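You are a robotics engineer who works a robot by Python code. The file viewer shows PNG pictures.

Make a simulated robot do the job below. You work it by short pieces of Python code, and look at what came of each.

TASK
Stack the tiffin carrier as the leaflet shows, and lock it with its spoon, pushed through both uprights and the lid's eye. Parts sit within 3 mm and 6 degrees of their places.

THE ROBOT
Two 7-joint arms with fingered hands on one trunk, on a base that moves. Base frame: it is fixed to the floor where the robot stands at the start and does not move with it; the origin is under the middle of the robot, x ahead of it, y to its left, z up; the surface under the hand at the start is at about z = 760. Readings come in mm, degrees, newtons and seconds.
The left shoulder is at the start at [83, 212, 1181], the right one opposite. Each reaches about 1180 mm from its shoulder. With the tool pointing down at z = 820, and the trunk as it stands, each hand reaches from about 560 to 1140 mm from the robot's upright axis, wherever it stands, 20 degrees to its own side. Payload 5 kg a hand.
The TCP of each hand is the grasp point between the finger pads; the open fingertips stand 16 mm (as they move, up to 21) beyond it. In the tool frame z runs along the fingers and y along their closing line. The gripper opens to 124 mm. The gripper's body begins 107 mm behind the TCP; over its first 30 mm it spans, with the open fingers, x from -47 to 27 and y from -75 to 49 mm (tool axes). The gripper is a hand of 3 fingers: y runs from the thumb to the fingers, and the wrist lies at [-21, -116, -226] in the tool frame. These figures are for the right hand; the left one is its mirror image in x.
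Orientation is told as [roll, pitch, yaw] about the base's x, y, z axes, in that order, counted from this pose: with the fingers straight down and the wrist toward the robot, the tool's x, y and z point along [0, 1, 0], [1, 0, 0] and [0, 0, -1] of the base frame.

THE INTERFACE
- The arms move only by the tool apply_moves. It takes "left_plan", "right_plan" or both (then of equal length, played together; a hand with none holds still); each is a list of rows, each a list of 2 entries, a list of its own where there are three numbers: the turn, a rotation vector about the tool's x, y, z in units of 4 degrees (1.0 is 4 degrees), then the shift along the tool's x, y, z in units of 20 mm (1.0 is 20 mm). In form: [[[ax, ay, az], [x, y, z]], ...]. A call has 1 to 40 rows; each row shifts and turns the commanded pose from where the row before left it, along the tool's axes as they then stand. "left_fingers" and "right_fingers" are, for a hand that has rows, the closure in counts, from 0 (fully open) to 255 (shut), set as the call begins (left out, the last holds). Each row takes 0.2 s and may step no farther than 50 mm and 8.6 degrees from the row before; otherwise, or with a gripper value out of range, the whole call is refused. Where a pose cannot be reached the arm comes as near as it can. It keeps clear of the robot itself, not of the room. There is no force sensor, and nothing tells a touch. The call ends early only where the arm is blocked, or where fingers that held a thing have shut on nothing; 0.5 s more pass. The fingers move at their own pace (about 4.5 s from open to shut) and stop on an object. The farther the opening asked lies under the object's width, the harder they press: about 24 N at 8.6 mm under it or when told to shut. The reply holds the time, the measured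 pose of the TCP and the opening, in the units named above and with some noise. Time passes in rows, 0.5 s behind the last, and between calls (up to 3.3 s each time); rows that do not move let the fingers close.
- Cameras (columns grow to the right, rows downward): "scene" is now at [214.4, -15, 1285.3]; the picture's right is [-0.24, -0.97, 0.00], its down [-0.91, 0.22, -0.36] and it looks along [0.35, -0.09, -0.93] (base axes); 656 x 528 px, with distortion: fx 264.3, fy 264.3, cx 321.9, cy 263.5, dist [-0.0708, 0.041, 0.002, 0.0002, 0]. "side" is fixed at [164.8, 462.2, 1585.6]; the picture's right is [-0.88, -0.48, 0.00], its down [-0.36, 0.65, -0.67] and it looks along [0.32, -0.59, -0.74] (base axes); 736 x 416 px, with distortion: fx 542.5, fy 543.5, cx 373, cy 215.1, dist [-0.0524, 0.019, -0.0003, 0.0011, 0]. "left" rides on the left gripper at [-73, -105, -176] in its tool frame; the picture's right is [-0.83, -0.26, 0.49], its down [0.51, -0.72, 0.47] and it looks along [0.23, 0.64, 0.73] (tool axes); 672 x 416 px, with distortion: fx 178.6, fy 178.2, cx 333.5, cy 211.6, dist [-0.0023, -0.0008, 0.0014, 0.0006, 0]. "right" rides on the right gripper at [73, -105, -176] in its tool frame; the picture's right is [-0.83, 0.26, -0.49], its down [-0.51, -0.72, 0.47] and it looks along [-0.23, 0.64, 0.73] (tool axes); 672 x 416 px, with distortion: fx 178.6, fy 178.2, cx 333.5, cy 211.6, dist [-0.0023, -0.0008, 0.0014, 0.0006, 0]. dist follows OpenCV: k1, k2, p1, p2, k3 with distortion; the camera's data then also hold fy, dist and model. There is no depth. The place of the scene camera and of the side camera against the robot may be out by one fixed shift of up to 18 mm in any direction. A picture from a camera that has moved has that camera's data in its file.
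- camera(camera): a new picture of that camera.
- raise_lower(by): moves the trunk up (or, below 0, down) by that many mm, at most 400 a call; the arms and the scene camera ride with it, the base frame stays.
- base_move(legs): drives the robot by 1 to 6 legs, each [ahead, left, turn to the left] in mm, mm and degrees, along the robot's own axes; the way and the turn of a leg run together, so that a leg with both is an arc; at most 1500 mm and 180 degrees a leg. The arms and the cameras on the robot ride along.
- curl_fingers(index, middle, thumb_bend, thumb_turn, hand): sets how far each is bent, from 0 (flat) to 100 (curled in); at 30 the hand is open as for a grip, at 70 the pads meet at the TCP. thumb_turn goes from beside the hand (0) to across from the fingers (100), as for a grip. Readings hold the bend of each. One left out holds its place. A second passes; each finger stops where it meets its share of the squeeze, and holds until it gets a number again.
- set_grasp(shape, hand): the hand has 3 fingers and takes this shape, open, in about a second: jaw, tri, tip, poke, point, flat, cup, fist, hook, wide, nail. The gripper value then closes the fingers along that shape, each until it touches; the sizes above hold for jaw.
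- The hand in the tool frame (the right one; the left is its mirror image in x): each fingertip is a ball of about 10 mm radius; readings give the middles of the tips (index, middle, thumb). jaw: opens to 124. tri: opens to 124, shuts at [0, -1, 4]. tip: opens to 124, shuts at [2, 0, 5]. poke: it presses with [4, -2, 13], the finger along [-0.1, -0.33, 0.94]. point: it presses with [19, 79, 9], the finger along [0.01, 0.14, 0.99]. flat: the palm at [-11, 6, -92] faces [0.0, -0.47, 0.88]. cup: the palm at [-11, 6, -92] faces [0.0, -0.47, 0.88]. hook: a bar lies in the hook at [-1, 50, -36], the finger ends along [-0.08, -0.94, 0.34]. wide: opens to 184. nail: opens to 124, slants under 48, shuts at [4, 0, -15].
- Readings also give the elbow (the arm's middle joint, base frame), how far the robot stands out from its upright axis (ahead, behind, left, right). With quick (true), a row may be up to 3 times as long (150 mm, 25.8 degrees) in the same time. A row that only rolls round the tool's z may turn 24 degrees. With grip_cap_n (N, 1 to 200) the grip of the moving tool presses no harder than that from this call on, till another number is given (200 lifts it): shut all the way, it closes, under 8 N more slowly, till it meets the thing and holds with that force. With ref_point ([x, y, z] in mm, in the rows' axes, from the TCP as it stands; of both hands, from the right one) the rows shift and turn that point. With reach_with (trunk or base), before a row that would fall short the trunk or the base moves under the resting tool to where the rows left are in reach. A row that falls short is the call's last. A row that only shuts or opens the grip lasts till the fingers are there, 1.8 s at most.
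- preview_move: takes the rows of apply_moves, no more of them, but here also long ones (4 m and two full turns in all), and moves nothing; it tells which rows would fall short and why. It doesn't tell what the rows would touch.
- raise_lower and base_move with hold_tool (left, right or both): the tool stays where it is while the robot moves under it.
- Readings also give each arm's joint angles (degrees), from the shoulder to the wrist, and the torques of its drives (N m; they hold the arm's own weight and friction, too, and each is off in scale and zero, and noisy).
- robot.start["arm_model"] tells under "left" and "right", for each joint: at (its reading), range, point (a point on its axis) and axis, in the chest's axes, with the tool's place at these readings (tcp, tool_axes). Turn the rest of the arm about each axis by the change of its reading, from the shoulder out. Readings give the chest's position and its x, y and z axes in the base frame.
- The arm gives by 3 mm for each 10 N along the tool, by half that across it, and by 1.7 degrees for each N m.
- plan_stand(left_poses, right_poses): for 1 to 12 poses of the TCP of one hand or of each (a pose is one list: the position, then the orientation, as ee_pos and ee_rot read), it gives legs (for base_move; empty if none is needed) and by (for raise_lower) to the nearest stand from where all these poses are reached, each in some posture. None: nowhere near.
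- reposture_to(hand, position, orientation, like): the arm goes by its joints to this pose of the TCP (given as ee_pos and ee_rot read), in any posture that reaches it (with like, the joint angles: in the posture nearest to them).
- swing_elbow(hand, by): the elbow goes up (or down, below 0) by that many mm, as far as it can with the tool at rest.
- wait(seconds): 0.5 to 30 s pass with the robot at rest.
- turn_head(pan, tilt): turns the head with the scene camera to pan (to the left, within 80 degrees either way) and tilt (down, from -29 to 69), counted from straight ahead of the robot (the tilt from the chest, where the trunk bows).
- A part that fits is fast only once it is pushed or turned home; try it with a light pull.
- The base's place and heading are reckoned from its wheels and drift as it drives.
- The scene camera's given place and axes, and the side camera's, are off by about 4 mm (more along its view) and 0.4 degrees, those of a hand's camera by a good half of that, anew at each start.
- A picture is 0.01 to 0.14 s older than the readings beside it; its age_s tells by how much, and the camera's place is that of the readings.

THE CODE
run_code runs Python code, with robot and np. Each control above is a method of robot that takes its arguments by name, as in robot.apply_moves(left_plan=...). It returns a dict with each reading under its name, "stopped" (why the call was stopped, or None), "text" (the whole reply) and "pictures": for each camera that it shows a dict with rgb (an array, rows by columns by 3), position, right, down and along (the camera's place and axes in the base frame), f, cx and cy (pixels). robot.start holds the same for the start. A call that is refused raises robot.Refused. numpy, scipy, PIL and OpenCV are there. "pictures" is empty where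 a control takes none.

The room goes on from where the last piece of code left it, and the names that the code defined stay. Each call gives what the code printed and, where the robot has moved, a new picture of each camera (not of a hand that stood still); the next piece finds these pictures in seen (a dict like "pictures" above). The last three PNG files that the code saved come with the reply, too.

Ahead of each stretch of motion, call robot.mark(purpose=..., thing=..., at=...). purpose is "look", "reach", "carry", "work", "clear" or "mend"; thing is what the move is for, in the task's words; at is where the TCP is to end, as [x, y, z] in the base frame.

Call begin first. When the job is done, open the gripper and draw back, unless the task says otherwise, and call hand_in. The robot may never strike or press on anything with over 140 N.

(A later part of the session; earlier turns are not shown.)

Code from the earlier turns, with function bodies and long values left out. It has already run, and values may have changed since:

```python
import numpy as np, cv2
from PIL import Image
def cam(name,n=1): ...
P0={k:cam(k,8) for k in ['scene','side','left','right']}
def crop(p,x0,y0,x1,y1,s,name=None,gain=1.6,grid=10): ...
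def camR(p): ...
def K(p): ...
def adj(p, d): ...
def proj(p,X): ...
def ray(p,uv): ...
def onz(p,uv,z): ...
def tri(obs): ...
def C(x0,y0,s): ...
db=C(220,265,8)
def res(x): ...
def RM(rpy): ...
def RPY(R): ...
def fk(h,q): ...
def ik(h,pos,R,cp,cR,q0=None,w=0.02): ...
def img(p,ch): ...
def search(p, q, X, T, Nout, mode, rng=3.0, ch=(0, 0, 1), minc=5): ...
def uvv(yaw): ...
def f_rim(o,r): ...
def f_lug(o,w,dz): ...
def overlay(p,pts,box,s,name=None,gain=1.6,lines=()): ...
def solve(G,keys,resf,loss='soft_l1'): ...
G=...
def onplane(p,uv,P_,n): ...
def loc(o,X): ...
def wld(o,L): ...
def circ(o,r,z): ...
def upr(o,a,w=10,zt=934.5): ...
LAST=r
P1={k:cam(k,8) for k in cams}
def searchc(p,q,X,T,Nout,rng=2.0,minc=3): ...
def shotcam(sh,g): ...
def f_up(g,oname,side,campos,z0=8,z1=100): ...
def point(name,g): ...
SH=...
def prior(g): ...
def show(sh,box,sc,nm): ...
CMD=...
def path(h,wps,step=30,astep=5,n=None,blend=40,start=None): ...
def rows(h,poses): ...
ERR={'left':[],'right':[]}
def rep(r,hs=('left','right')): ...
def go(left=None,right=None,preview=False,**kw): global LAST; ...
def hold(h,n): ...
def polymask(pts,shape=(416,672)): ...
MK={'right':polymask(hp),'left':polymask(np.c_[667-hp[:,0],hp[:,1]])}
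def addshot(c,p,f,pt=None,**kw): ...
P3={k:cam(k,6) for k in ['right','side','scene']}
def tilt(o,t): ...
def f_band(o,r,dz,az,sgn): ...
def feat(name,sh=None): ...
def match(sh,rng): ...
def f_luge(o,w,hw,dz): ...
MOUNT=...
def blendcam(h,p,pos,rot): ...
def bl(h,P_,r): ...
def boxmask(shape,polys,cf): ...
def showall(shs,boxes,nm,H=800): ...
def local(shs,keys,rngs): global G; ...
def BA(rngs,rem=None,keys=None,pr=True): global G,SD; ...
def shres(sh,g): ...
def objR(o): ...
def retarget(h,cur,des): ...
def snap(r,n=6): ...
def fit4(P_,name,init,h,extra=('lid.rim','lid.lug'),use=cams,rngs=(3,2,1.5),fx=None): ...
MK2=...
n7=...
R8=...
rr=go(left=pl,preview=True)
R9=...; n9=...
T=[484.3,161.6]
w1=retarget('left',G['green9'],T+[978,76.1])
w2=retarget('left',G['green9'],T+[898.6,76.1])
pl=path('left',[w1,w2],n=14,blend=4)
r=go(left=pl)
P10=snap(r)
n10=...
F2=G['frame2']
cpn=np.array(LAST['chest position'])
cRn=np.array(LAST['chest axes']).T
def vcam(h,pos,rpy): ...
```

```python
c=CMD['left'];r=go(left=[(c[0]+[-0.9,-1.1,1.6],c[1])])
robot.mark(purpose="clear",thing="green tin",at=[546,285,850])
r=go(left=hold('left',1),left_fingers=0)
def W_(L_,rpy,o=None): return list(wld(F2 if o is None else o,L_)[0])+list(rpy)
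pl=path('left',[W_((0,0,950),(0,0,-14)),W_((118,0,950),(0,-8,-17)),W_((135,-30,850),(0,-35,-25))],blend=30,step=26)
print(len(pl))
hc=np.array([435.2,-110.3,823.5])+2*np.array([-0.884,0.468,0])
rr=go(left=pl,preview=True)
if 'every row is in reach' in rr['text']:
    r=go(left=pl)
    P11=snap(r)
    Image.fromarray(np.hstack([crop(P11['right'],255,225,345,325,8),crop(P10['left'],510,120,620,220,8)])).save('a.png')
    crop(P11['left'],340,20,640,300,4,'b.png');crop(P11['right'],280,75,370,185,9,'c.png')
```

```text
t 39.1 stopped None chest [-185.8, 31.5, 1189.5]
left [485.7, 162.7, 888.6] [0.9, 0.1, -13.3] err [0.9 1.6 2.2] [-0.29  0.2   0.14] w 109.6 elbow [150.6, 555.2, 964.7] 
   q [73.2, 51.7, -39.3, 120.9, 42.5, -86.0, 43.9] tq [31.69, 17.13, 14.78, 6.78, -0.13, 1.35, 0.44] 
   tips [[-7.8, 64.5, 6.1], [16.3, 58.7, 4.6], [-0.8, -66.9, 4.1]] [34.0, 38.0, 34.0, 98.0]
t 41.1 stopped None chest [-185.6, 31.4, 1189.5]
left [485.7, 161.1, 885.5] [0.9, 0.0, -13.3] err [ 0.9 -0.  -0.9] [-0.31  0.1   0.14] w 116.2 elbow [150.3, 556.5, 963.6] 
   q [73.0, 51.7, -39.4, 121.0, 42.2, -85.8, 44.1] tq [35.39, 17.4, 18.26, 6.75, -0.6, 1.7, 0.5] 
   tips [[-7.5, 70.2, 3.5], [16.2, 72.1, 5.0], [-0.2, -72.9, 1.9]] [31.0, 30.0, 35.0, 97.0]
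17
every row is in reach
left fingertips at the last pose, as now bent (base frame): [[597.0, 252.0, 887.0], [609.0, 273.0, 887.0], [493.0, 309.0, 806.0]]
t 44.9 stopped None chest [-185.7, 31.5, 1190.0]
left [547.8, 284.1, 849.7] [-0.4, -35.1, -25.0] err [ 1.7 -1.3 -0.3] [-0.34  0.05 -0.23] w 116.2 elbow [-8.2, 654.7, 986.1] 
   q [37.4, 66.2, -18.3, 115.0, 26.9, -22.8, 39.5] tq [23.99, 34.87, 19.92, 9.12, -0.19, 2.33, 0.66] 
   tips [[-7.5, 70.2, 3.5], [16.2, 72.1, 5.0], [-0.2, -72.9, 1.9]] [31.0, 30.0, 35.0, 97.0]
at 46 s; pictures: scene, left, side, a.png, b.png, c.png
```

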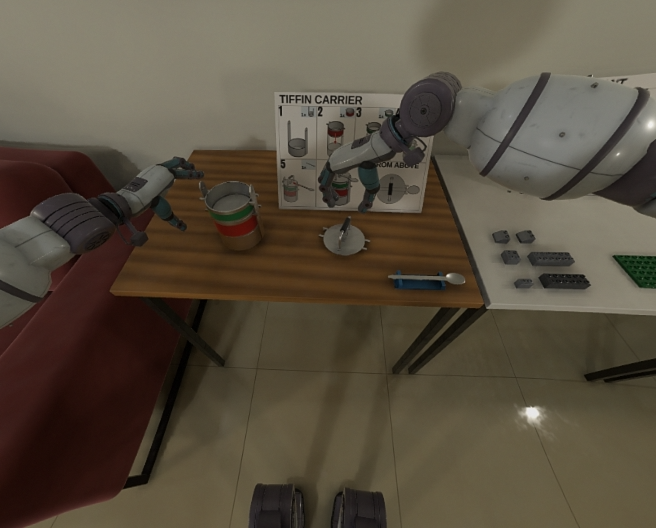

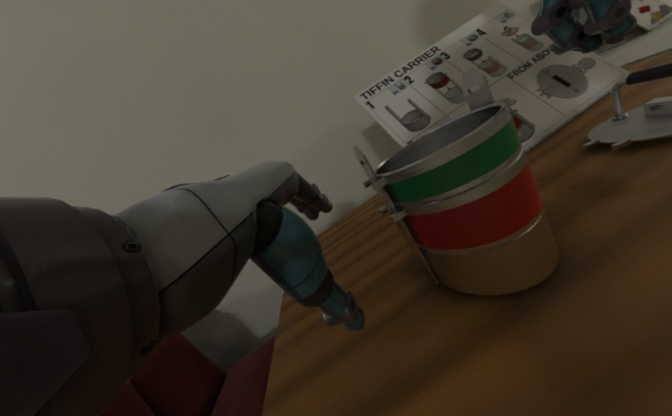

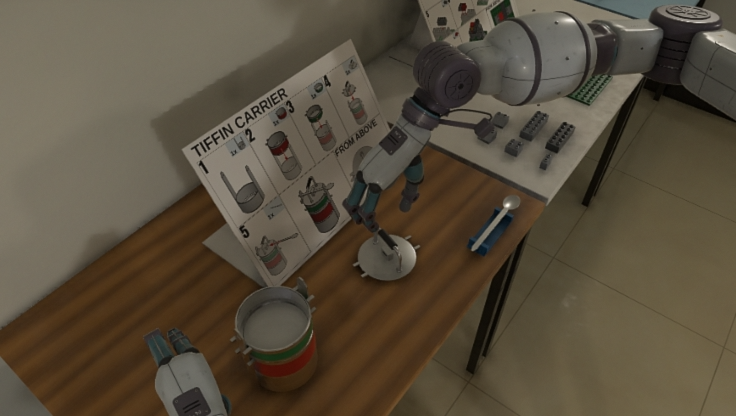

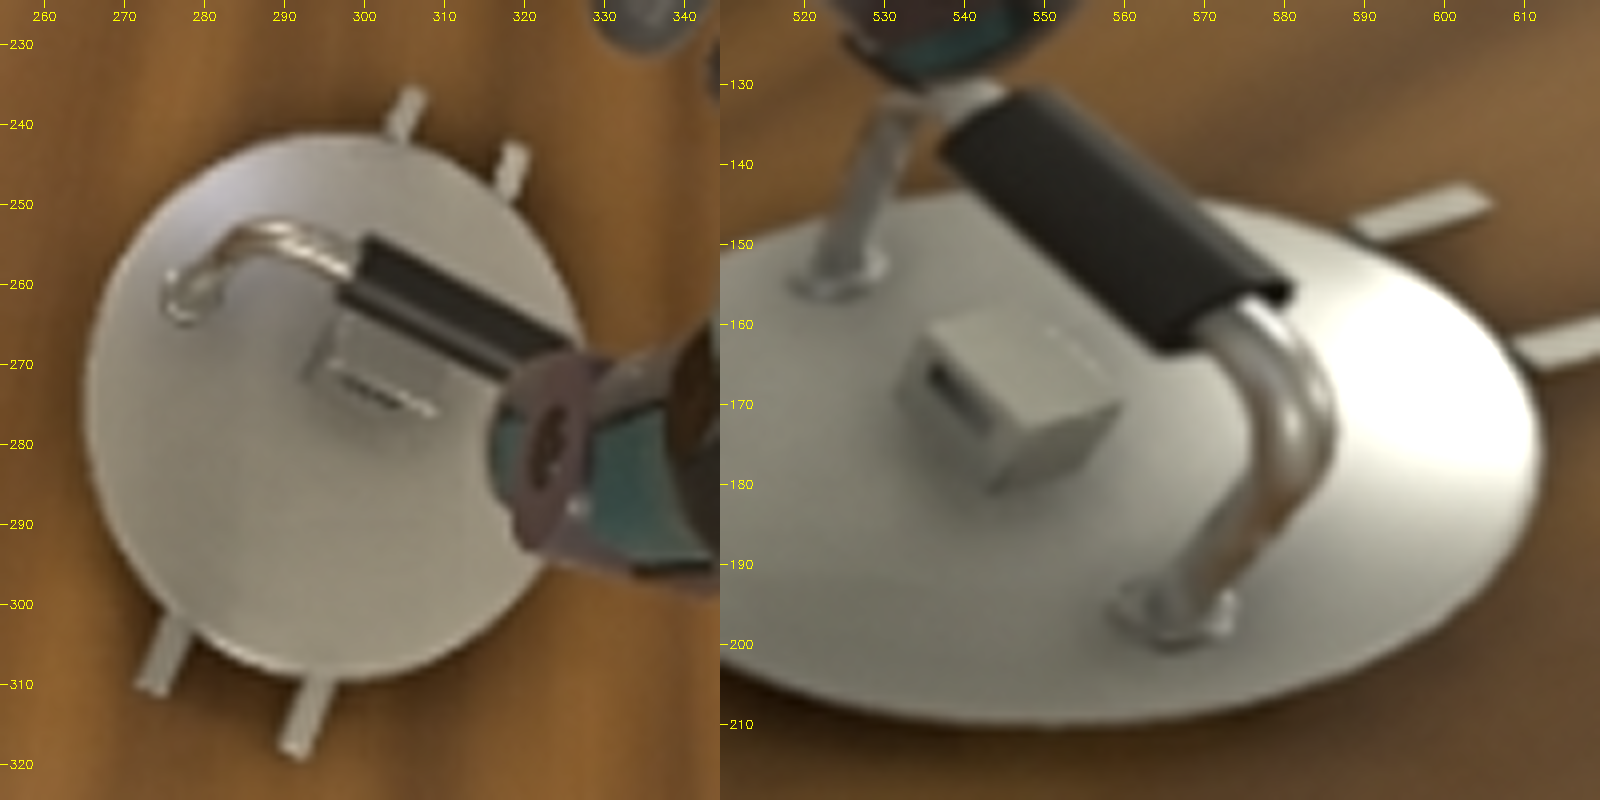

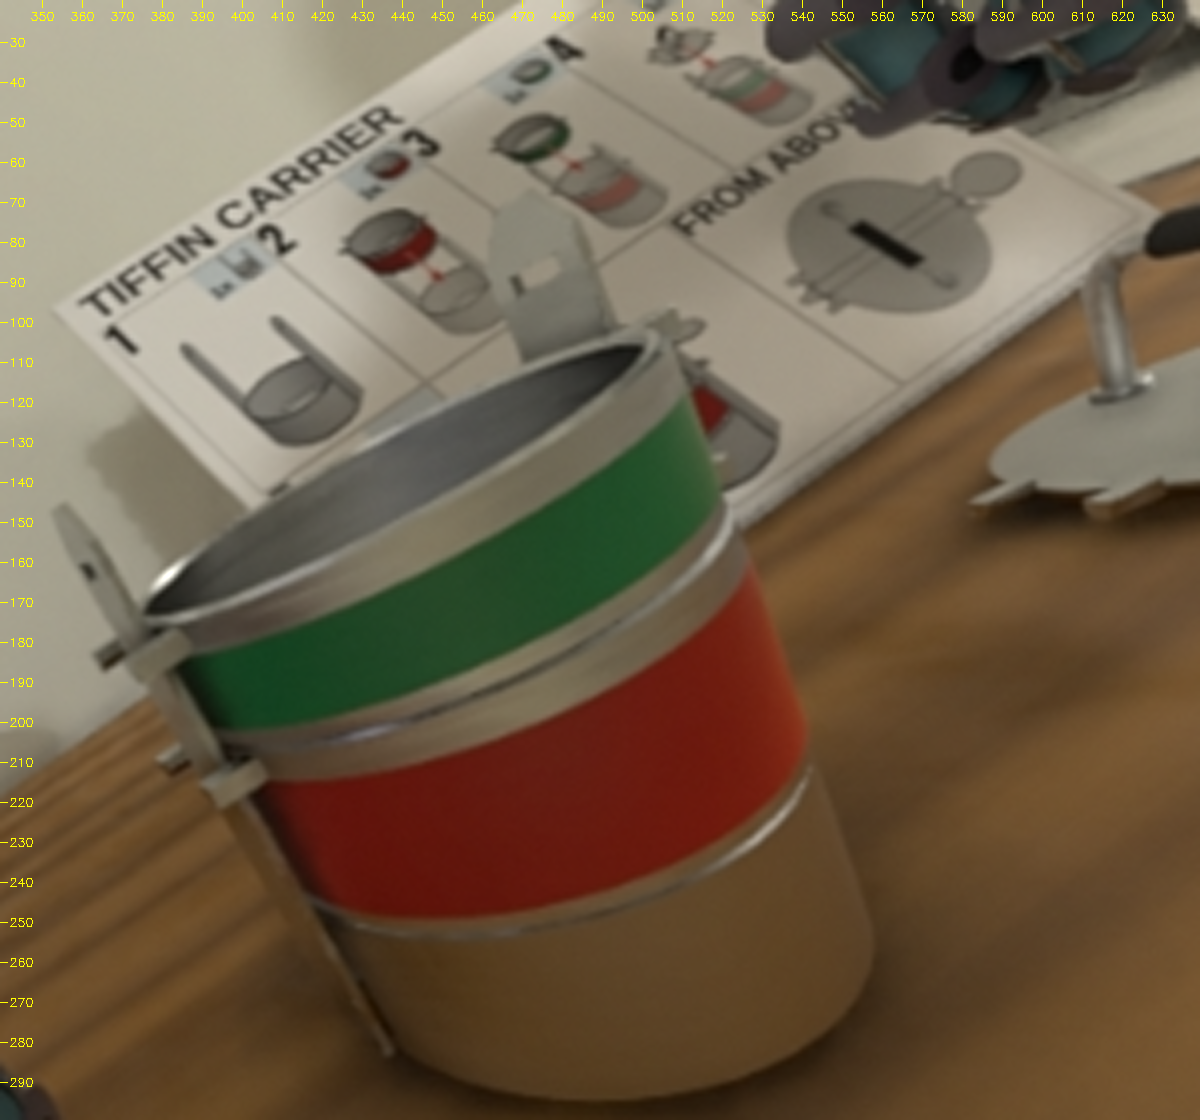

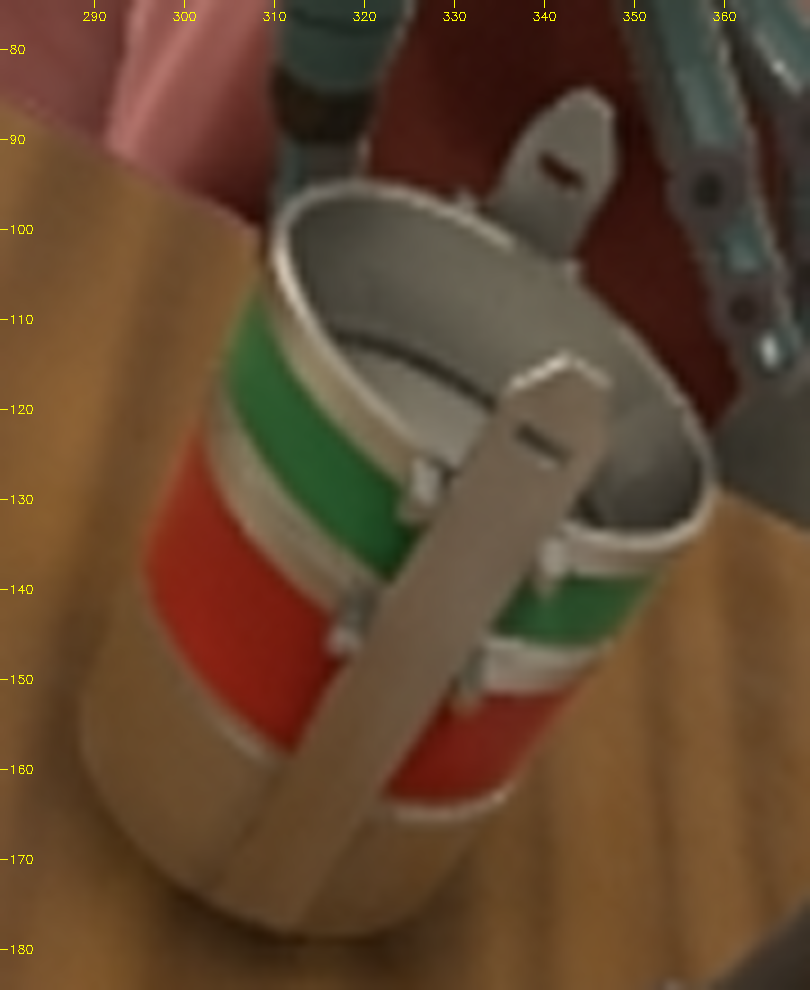

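```python
G['frame3']=G['frame2']+[-1.3,0,0,0];G['red11']=G['red7']+[-1.3,0,0,0,0,0];G['green11']=np.array([482.7,162,899.4,76.2,0,0])
lc=C(340,20,4);rc=C(280,75,9)
n11=[addshot('left',P11['left'],['green11.bt','green11.bb','red11.bt','red11.bb','frame3.uR.91.108'],pt={'frame3.slotR':lc(541,270),'lfT':lc(53,310)}),
addshot('right',P11['right'],['lid.rim','lid.luge','green11.rim','green11.bt','green11.bb','red11.bt','red11.bb','frame3.uR.-35.102'],pt={'frame3.slotR':rc(539,443),'frame3.slotL':rc(561,171)},mask=MK2),
addshot('scene',P11['scene'],['lid.rim','lid.lug','green11.rim','green11.lug','green11.bt','green11.bb','red11.bt','red11.bb']),
addshot('side',P11['side'],['green11.rim','green11.lug','green11.bt','green11.bb','red11.bt','red11.bb','red11.lug'])]
BA([4,2,1.5],n11,pr=['frame','frame2','frame3','red7','red11','green11','lid','c_left','c_right','up','upz']+[s['k'] for s in n11[:3]])
showall([n11[0]],[(340,50,570,300)],'a.png',H=1000);showall([n11[2],n11[3]],[(190,165,280,255),(220,265,330,395)],'b.png')
u,v=uvv(G['lid'][3])
print(loc(G['lid'],onplane(shotcam(SH[10],G),[C(215,0,6)(374,675),C(215,0,6)(548,750),C(215,0,6)(465,686),C(215,0,6)(452,738)],G['lid'][:3],u)).round(1))
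print(np.round(ERR['right'][-1],2),LAST['right_ee_pos'],R9['right_ee_pos'],R8['right_ee_pos'],CMD['right'][0])
```

```text
cost 727.7
cost 691.0
cost 688.0
frame [485.98 161.21 814.1   75.9 ] [0.53 0.54 1.05 0.1 ]
lid [ 435.37 -110.62  767.89   62.04] [0.51 0.52 1.06 0.08]
c_left [ 0.15 -0.68 -1.17 -0.05 -0.08 -0.08] [0.82 0.76 0.85 0.07 0.07 0.07]
c_right [-0.98 -0.16 -2.46  0.   -0.04 -0.17] [0.71 0.73 0.87 0.06 0.06 0.06]
up [58.95  0.51 11.12] [0.1  0.09 0.07]
upz [121.1  103.89] [0.42 0.4 ]
red7 [483.96 161.46 866.78  76.24   0.33  -0.04] [0.54 0.55 1.07 0.22 0.17 0.14]
frame2 [484.76 161.04 814.6   76.16] [0.55 0.58 1.3  0.15]
frame3 [482.63 161.01 814.73  76.37] [0.73 0.63 1.24 0.51]
red11 [482.44 161.44 866.84  75.72   0.01  -0.1 ] [0.55 0.56 1.09 0.27 0.2  0.19]
green11 [482.63 162.05 901.14  75.98   0.04  -0.12] [0.54 0.56 1.08 0.21 0.15 0.12]
s43 [ 0.12  0.55 -0.53 -0.02  0.02  0.05] [0.56 0.63 0.66 0.1  0.1  0.1 ]
s44 [ 0.24 -0.09  0.15  0.01 -0.04 -0.04] [0.54 0.58 0.48 0.08 0.08 0.05]
s45 [ 0.1  -0.14 -0.34 -0.01 -0.   -0.05] [0.82 0.77 0.68 0.07 0.07 0.06]
[[  0.   21.2 819.6]
 [  0.  -22.9 820.4]
 [  0.    1.2 826.9]
 [  0.   -0.2 812.5]]
[ 0.1   1.2  -0.2   0.05  0.09  0.1 ] [436.3, -109.1, 889.9] [436.3, -109.2, 889.9] [436.1, -109.2, 890.0] [ 436. -110.  890.]
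at 46 s; pictures: a.png, b.png
```

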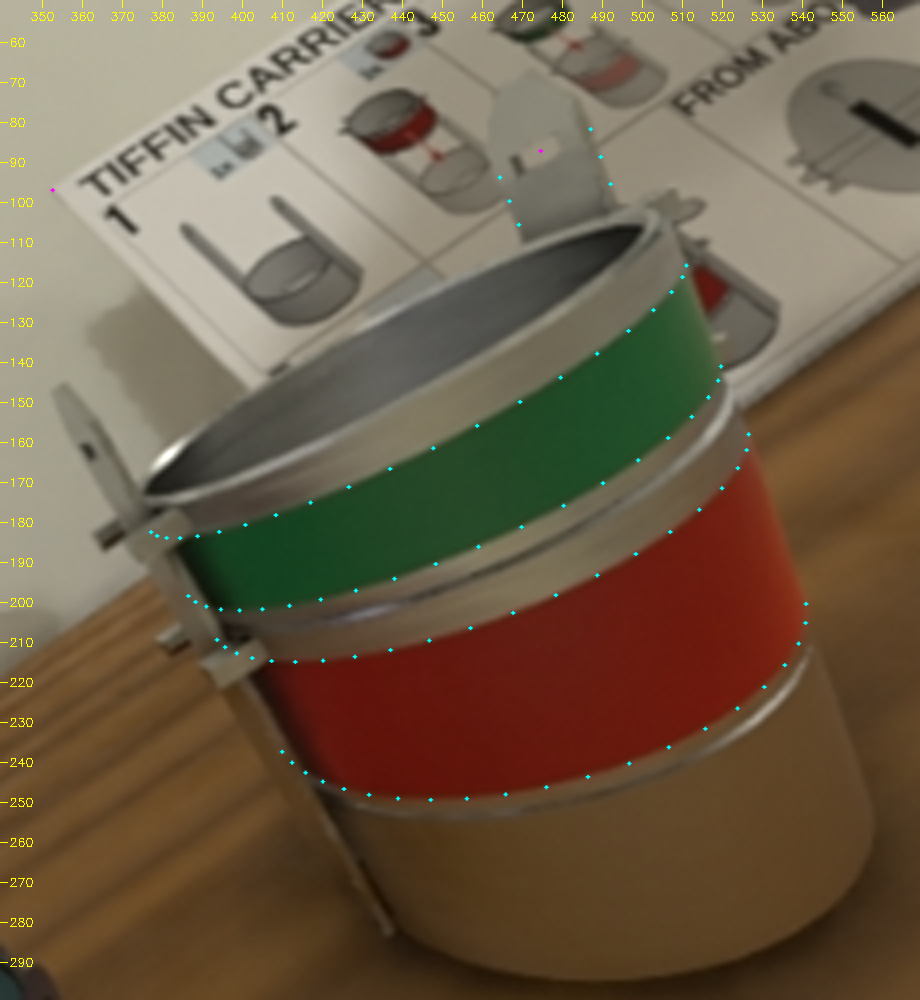

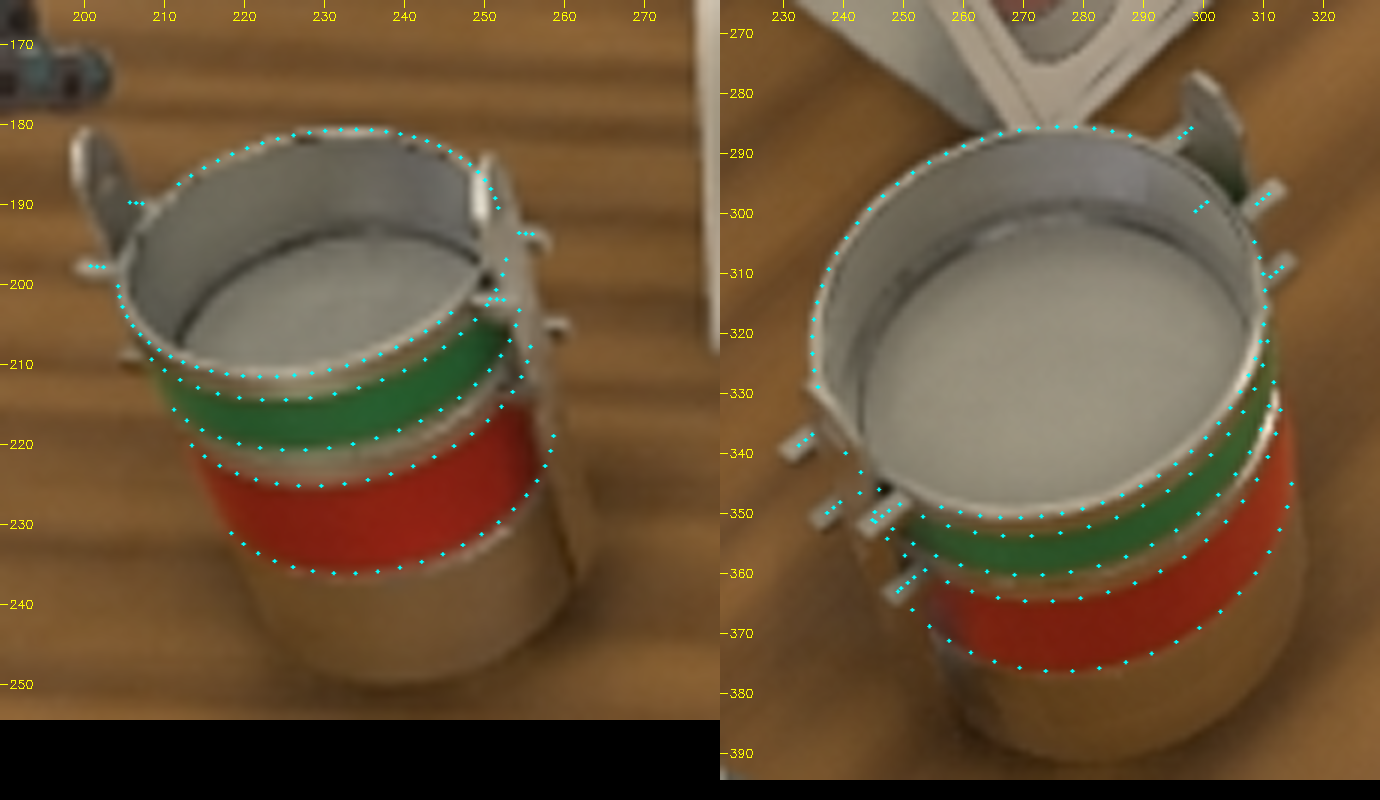

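```python
hc=np.array([435.4,-110.6,823.5])+2*np.array([-0.884,0.468,0])-[0.2,0.6,0]
robot.mark(purpose="reach",thing="lid",at=[float(a) for a in hc])
r=go(right=path('right',[list(hc)+[0,0,62]],n=6),right_fingers=185)
r=go(right=hold('right',1),right_fingers=255,grip_cap_n=16)
P12=snap(r);R12=r
Image.fromarray(np.hstack([crop(P12['right'],250,190,380,350,5),crop(P12['side'],340,190,440,290,8)])).save('a.png')
```

```text
t 47.6 stopped None chest [-185.8, 31.4, 1190.5]
right [434.8, -110.8, 824.7] [0.2, 0.0, 61.9] err [ 1.4 -0.5  1.2] [ 0.09  0.18 -0.1 ] w 35.4 elbow [93.9, -540.1, 1066.3] 
   q [102.0, 44.0, -81.1, 104.8, 84.4, -53.1, -14.4] tq [37.81, 5.59, 20.98, 3.88, 0.41, 1.17, -0.12] 
   tips [[9.0, 26.9, 4.9], [-14.8, 27.5, 5.1], [0.1, -27.2, 3.2]] [59.0, 59.0, 59.0, 100.0]
t 49.6 stopped None chest [-185.8, 31.4, 1190.5]
right [434.4, -109.8, 822.4] [0.2, 0.0, 61.9] err [ 1.   0.5 -1.1] [ 0.09  0.18 -0.1 ] w 10.2 elbow [93.9, -540.1, 1066.3] 
   q [101.9, 44.0, -81.1, 104.8, 84.3, -53.0, -14.5] tq [38.96, 5.66, 21.74, 3.84, 0.54, 1.24, -0.05] 
   tips [[8.0, 13.2, 5.8], [-15.6, 11.5, 4.0], [-0.1, -17.5, 3.1]] [69.0, 69.0, 66.0, 100.0]
at 51 s; pictures: scene, right, side, a.png
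```

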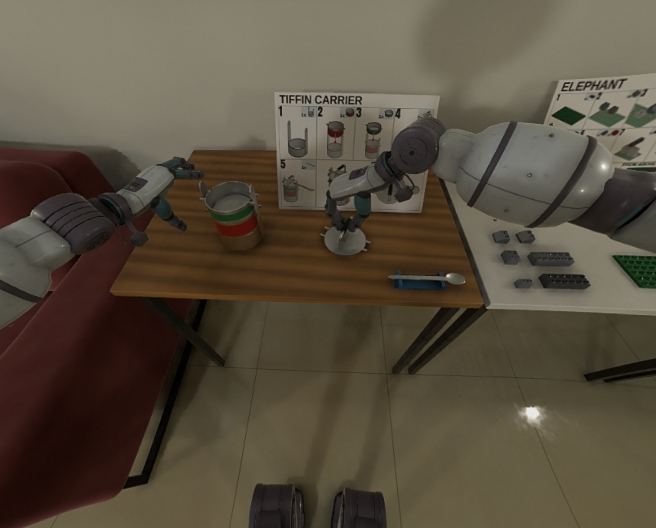

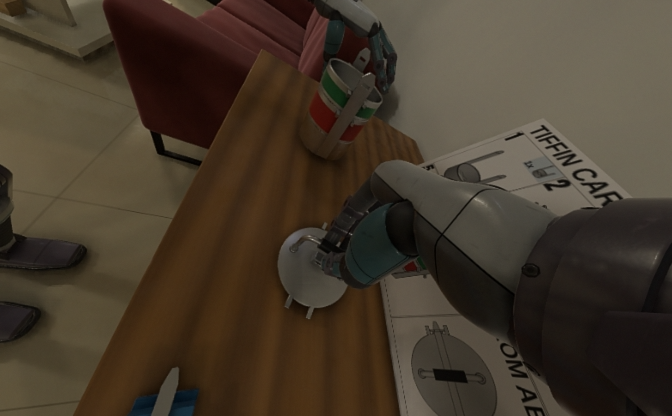

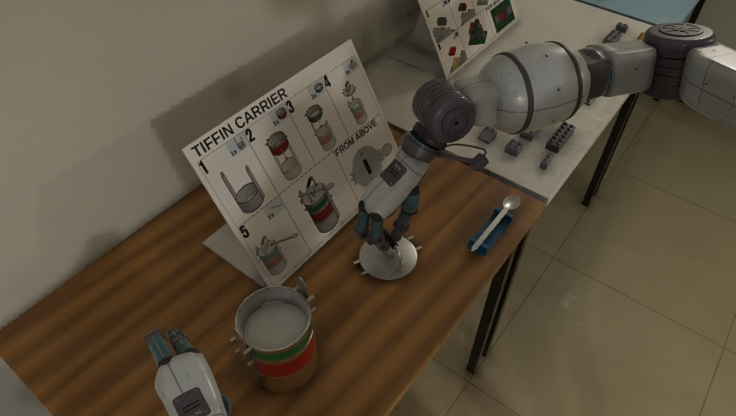

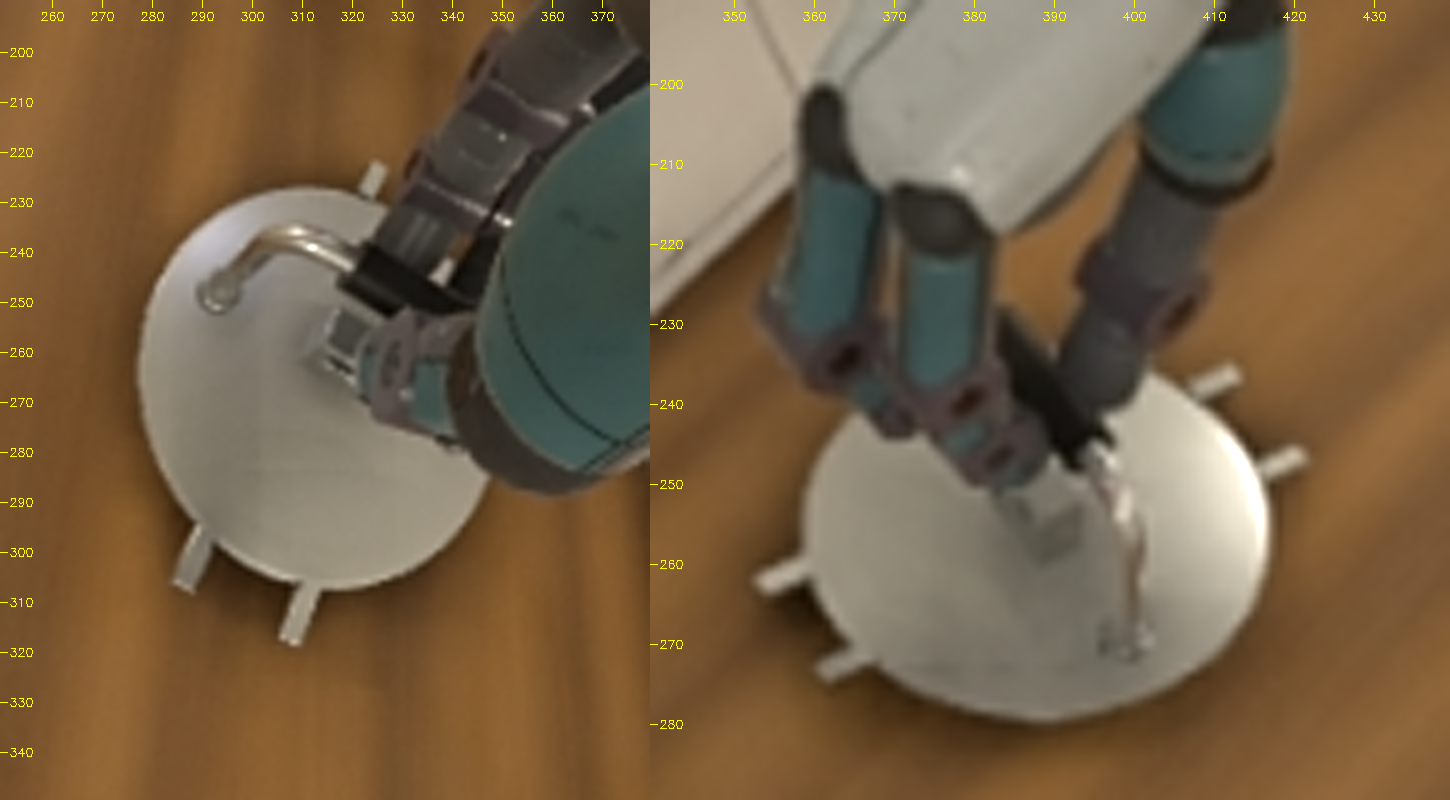

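```python
pr=path('right',[[434,-108,930,0,0,62],[452,-30,1028,0,0,68],[480.5,162.5,1028,0,0,76],[480.5,162.5,1009,0,0,76]],step=32,blend=40)
rr=go(right=pr,preview=True)
MK3=polymask([[322,238],[345,195],[375,155],[671,195],[671,415],[520,415],[500,340],[415,265],[362,293],[340,285],[318,268],[318,250]])
MK['right']=MK3
if 'every row is in reach' in rr['text']:
    robot.mark(purpose="carry",thing="lid",at=[481,162,959])
    r=go(right=pr);R13=r
    P13=snap(r)
    STK=['green11.bt','green11.bb','red11.bt','red11.bb']
    n13=fit4(P13,'lid13',[482.6,161.5,954,76,0,0],'right',use=['scene','side','right'],fx={'right':STK,'scene':STK},rngs=(5,3,1.5))
    a=addshot('left',P13['left'],STK,pt={'lfT':lc(53,310)});local([a],[],[3,1.5]);a['f']=STK+['lid13.rim','lid13.luge']
    showall([n13[2],n13[0]],[(250,190,390,350),(175,130,275,244)],'a.png');showall([n13[1],a],[(200,235,330,395),(310,0,540,200)],'b.png')
    a['f']=STK
```

```text
every row is in reach
right fingertips at the last pose, as now bent (base frame): [[477.0, 177.0, 1004.0], [499.0, 171.0, 1005.0], [477.0, 146.0, 1006.0]]
t 56.9 stopped None chest [-186.6, 31.5, 1191.0]
right [482.0, 162.7, 1010.5] [0.2, -0.1, 76.0] err [1.5 0.2 1.5] [0.15 0.17 0.  ] w 10.4 elbow [249.3, -329.0, 1154.9] 
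   q [117.0, 12.9, -77.9, 87.1, 93.4, -64.7, -13.2] tq [46.25, 0.06, 22.4, 2.06, 0.48, 1.23, 0.16] 
   tips [[8.0, 13.2, 5.8], [-15.0, 12.3, 4.4], [-0.1, -17.5, 3.1]] [68.0, 69.0, 66.0, 100.0]
cost 75.6 284
lid13 [483.1  160.51 955.44  72.86  -0.36  -0.64] [0.19 0.16 0.33 0.17 0.24 0.21]
s47 [ 0.44 -0.61 -0.83 -0.07  0.01  0.03] [0.83 0.86 0.95 0.08 0.08 0.1 ]
s49 [-0.03 -0.35  1.13  0.14  0.05 -0.01] [0.42 0.64 0.5  0.12 0.09 0.11]
cost 5.3 73
s50 [ 0.33  0.74 -0.59  0.    0.02  0.05] [0.32 0.29 0.31 0.09 0.1  0.09]
at 58 s; pictures: scene, right, side, a.png, b.png
```

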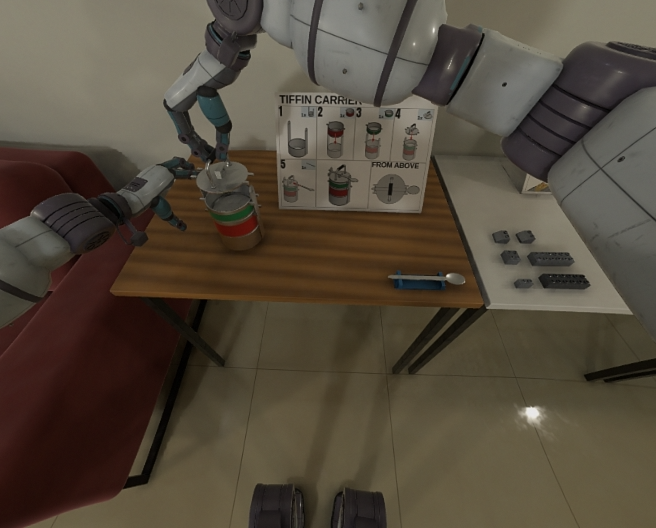

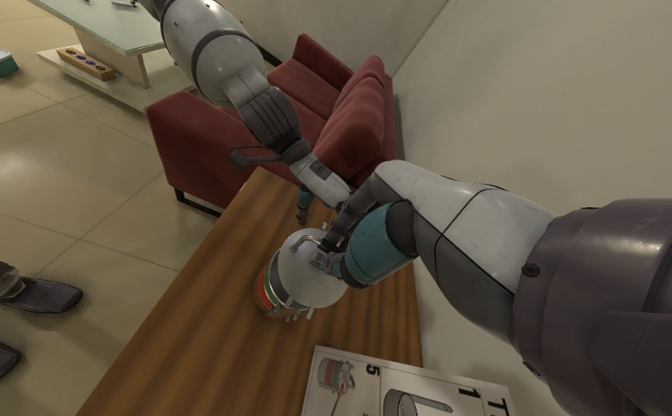

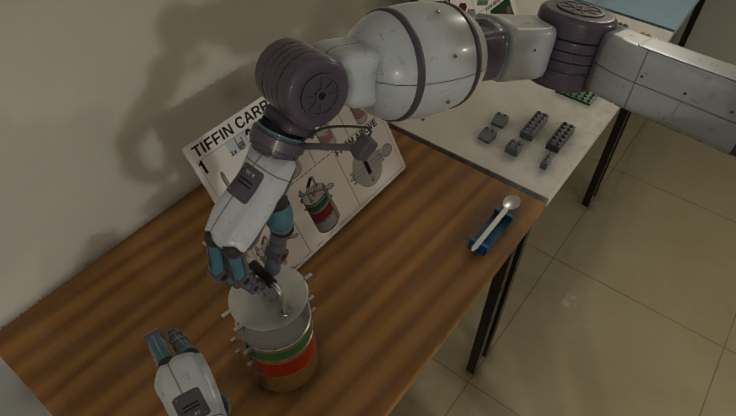

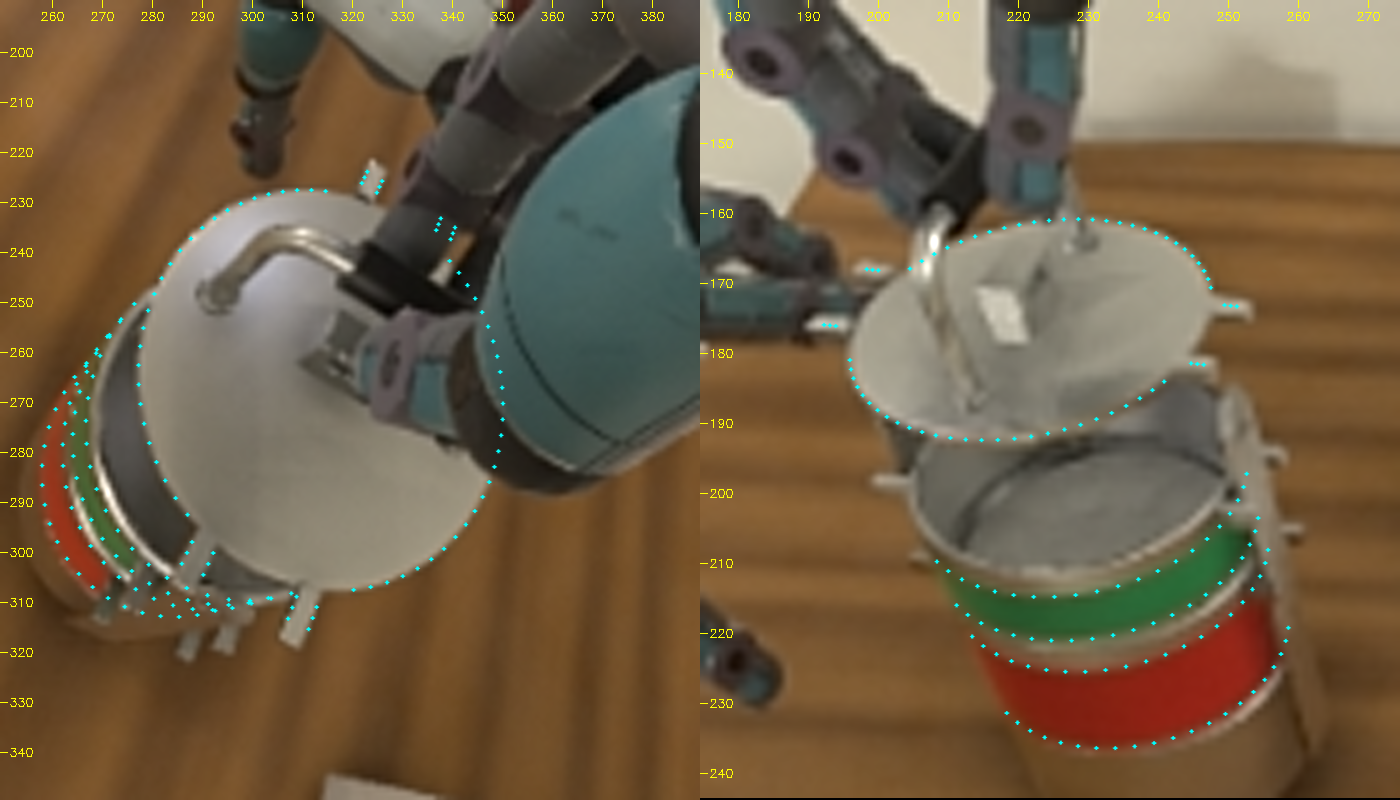

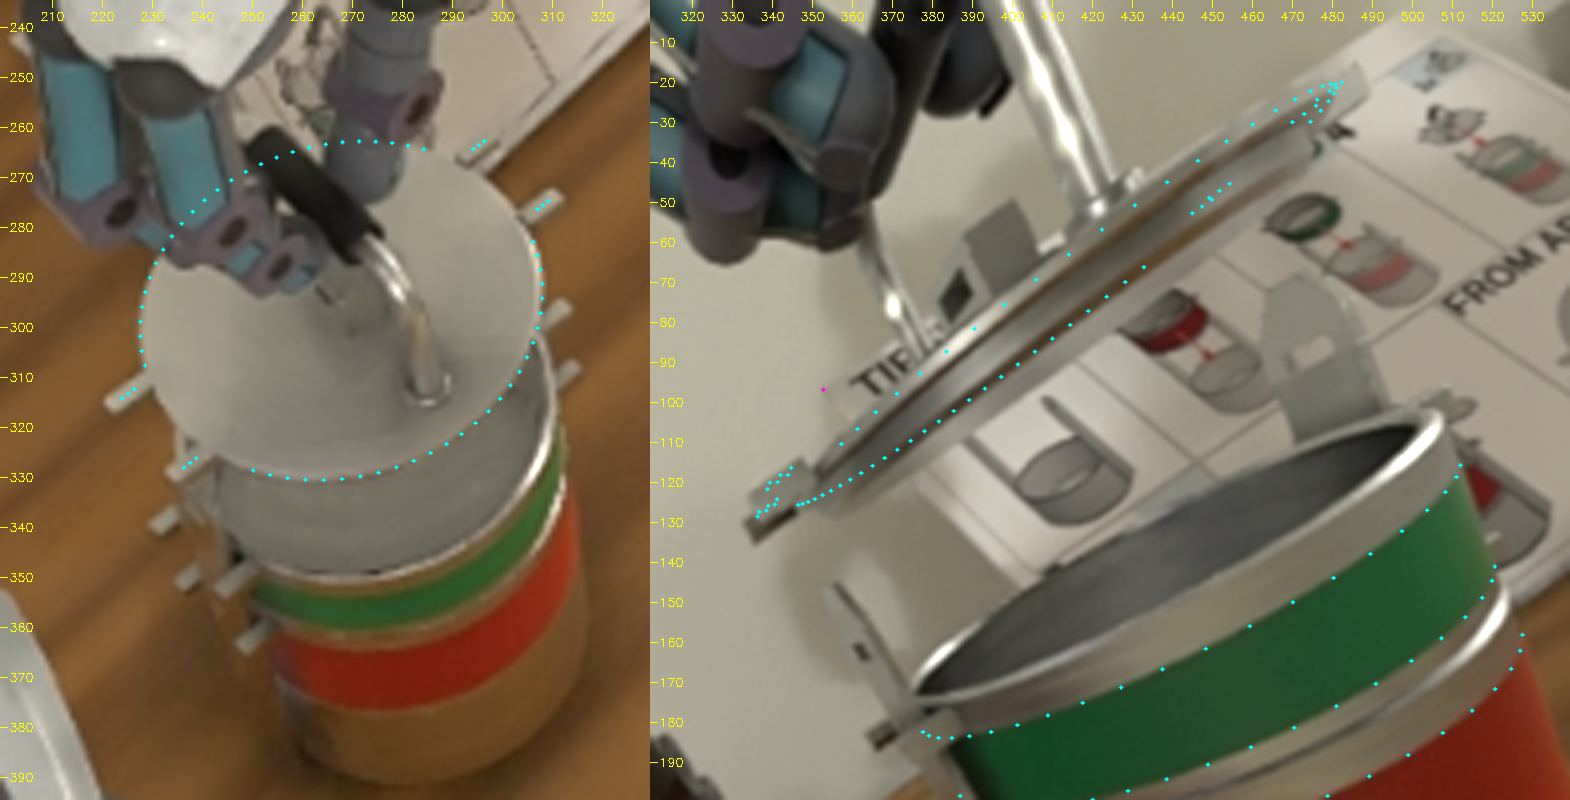

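```python
T=[482.6,161.5]
w1=retarget('right',G['lid13'],T+[947,76.2]);w2=retarget('right',G['lid13'],T+[903.2,76.2])
p1=path('right',[w1],n=3);pr=p1+path('right',[w2],n=8,start=p1[-1])
r=go(right=pr)
P14=snap(r)
n14=fit4(P14,'lid14',T+[903.5,76.2,0,0],'right',use=['scene','side','right'],fx={'right':STK,'scene':STK},rngs=(2.5,1.5))
a=addshot('left',P14['left'],STK,pt={'lfT':lc(53,310)});local([a],[],[3,1.5]);a['f']=STK+['lid14.rim','lid14.luge']
showall([n14[2],n14[0]],[(250,190,390,350),(180,145,280,259)],'a.png');showall([n14[1],a],[(200,235,330,395),(330,30,560,230)],'b.png')
a['f']=STK
```

```text
t 62.3 stopped None chest [-185.4, 31.4, 1191.1]
right [482.3, 162.2, 958.6] [0.8, 0.0, 79.5] err [ 1.8 -0.8  1.8] [-0.17  0.12  0.16] w 9.5 elbow [250.9, -323.7, 1125.3] 
   q [113.6, 12.6, -79.1, 85.6, 93.9, -63.4, -18.7] tq [44.0, -0.97, 19.94, 1.32, 0.39, 0.75, -0.11] 
   tips [[10.6, 12.0, 4.7], [-14.5, 11.3, 3.4], [1.8, -17.4, 2.2]] [69.0, 69.0, 66.0, 100.0]
cost 126.7 282
lid14 [482.69 161.74 902.98  76.91  -0.21  -2.92] [0.19 0.17 0.34 0.2  0.31 0.27]
s51 [ 0.02 -0.1  -0.81  0.    0.01 -0.01] [0.82 0.8  1.04 0.08 0.07 0.11]
s53 [-0.63 -1.21  2.94  0.02  0.05 -0.06] [0.48 0.6  0.55 0.11 0.1  0.12]
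cost 7.5 74
s54 [-0.64  0.81  0.22 -0.05  0.02  0.07] [0.33 0.29 0.31 0.09 0.1  0.09]
at 63 s; pictures: scene, right, side, a.png, b.png
```

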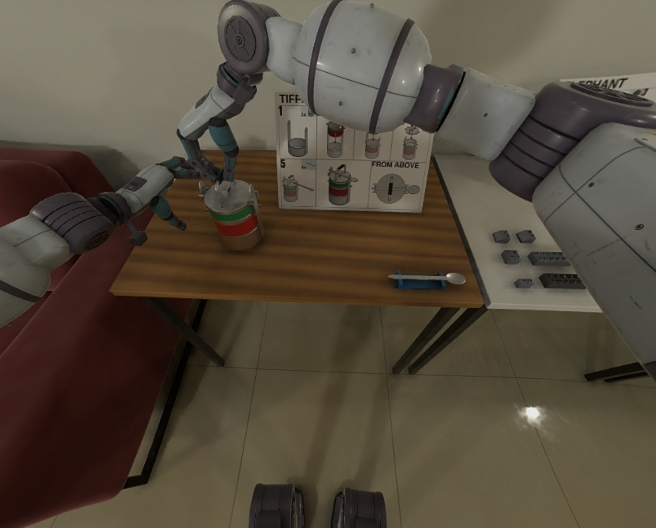

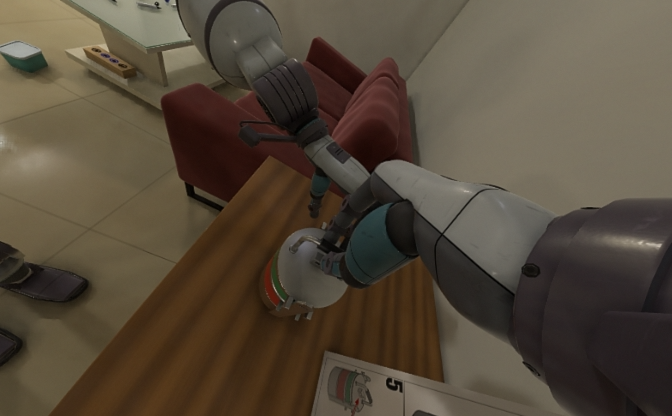

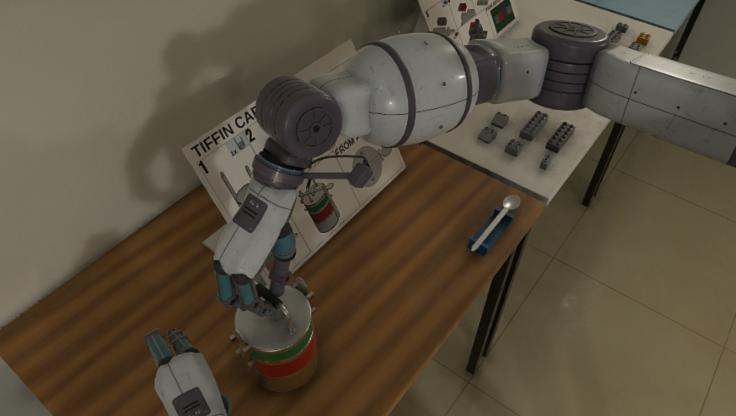

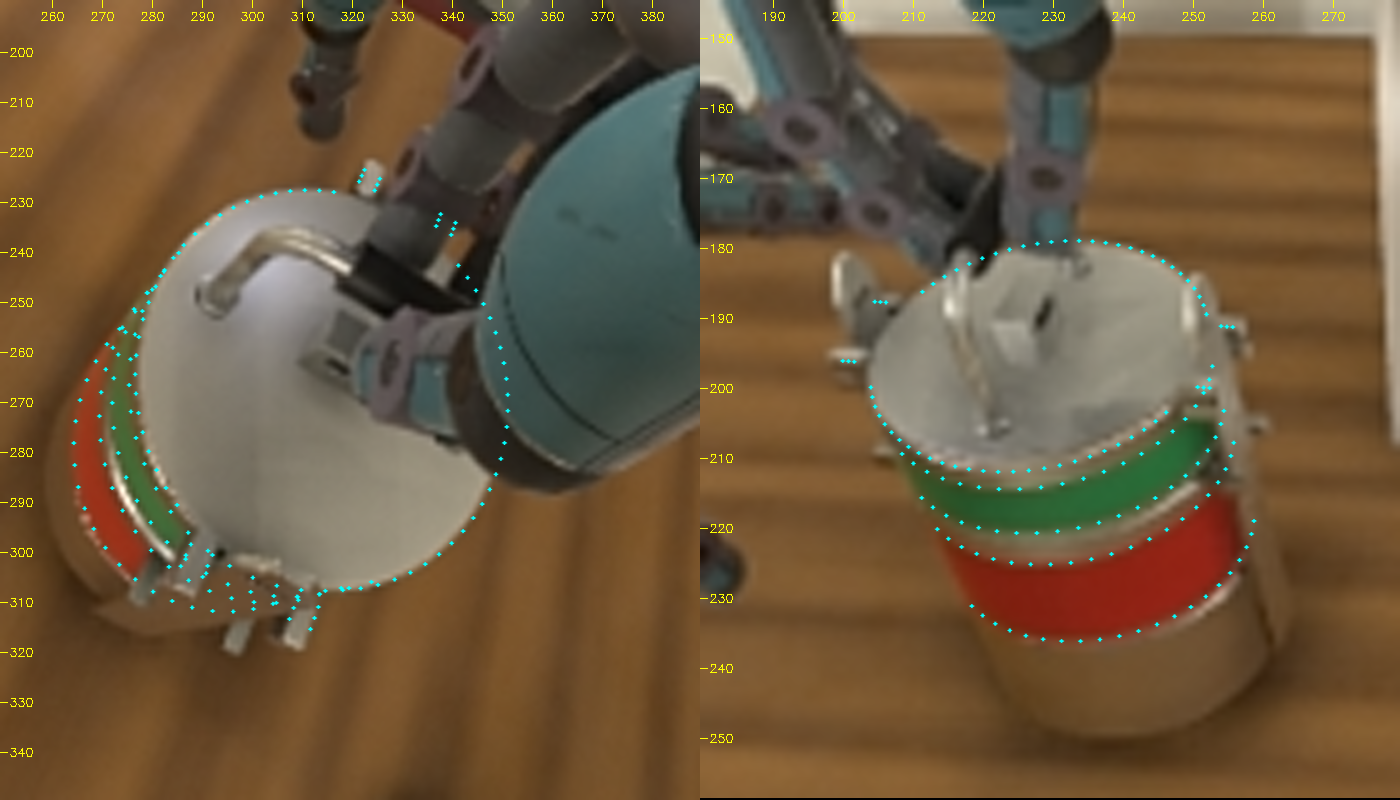

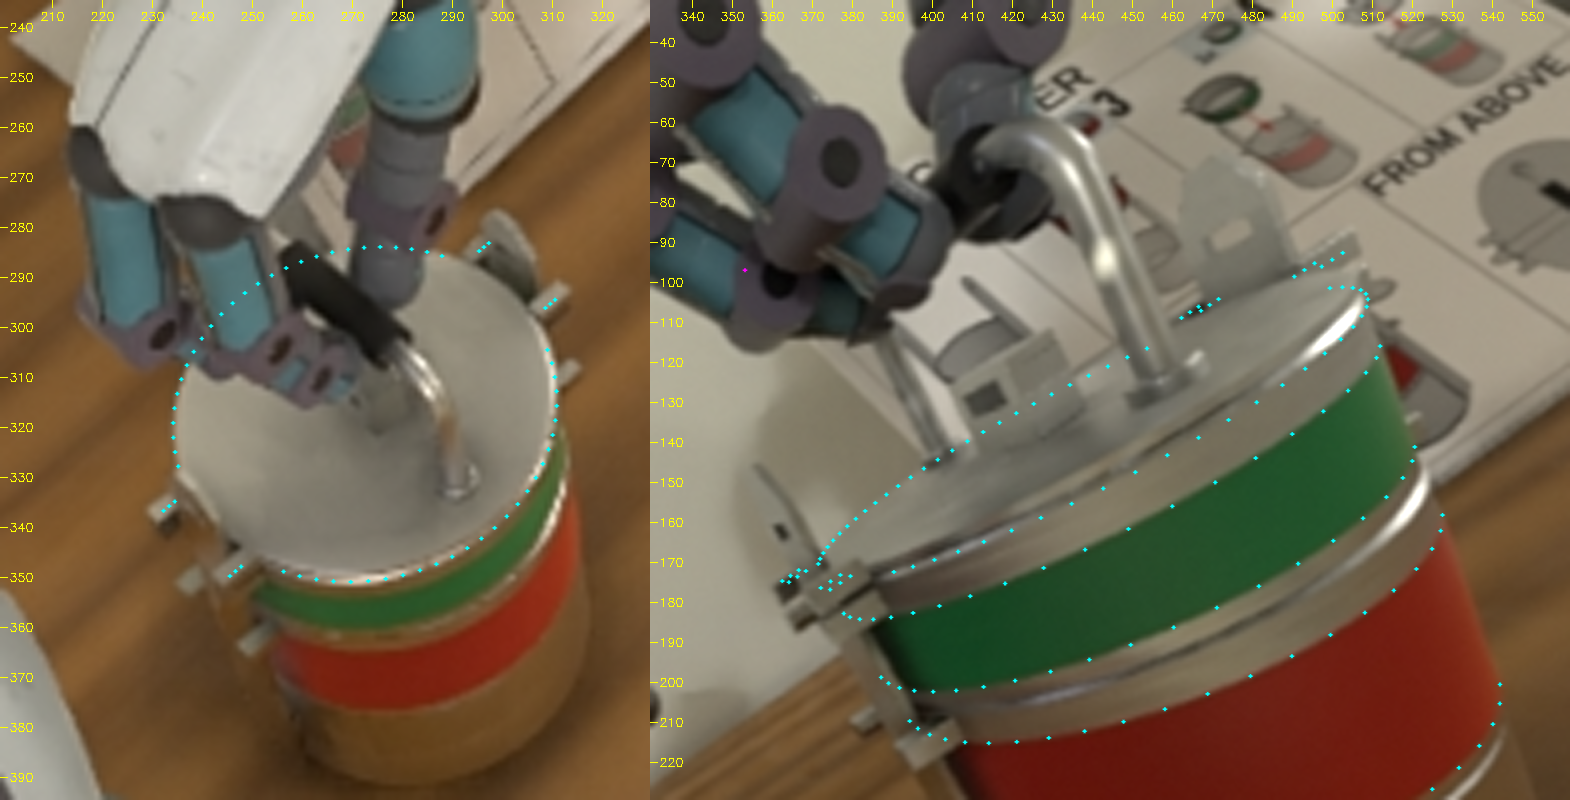

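```python
SH[:]=[s_ for s_ in SH if all(s_ is not x for x in n14+[a])]
Image.fromarray(np.hstack([crop(P3['right'],160,185,245,300,8),crop(P3['right'],160,301,245,416,8)])).save('a.png')
Image.fromarray(np.hstack([crop(P11['side'],460,185,530,260,12),crop(P1['right'],230,220,315,295,12)])).save('b.png')
Image.fromarray(np.vstack([crop(P11['scene'],380,265,480,295,14),crop(P0['scene'],393,275,493,312,14)])).save('c.png')
```

```text
at 63 s; pictures: a.png, b.png, c.png
```

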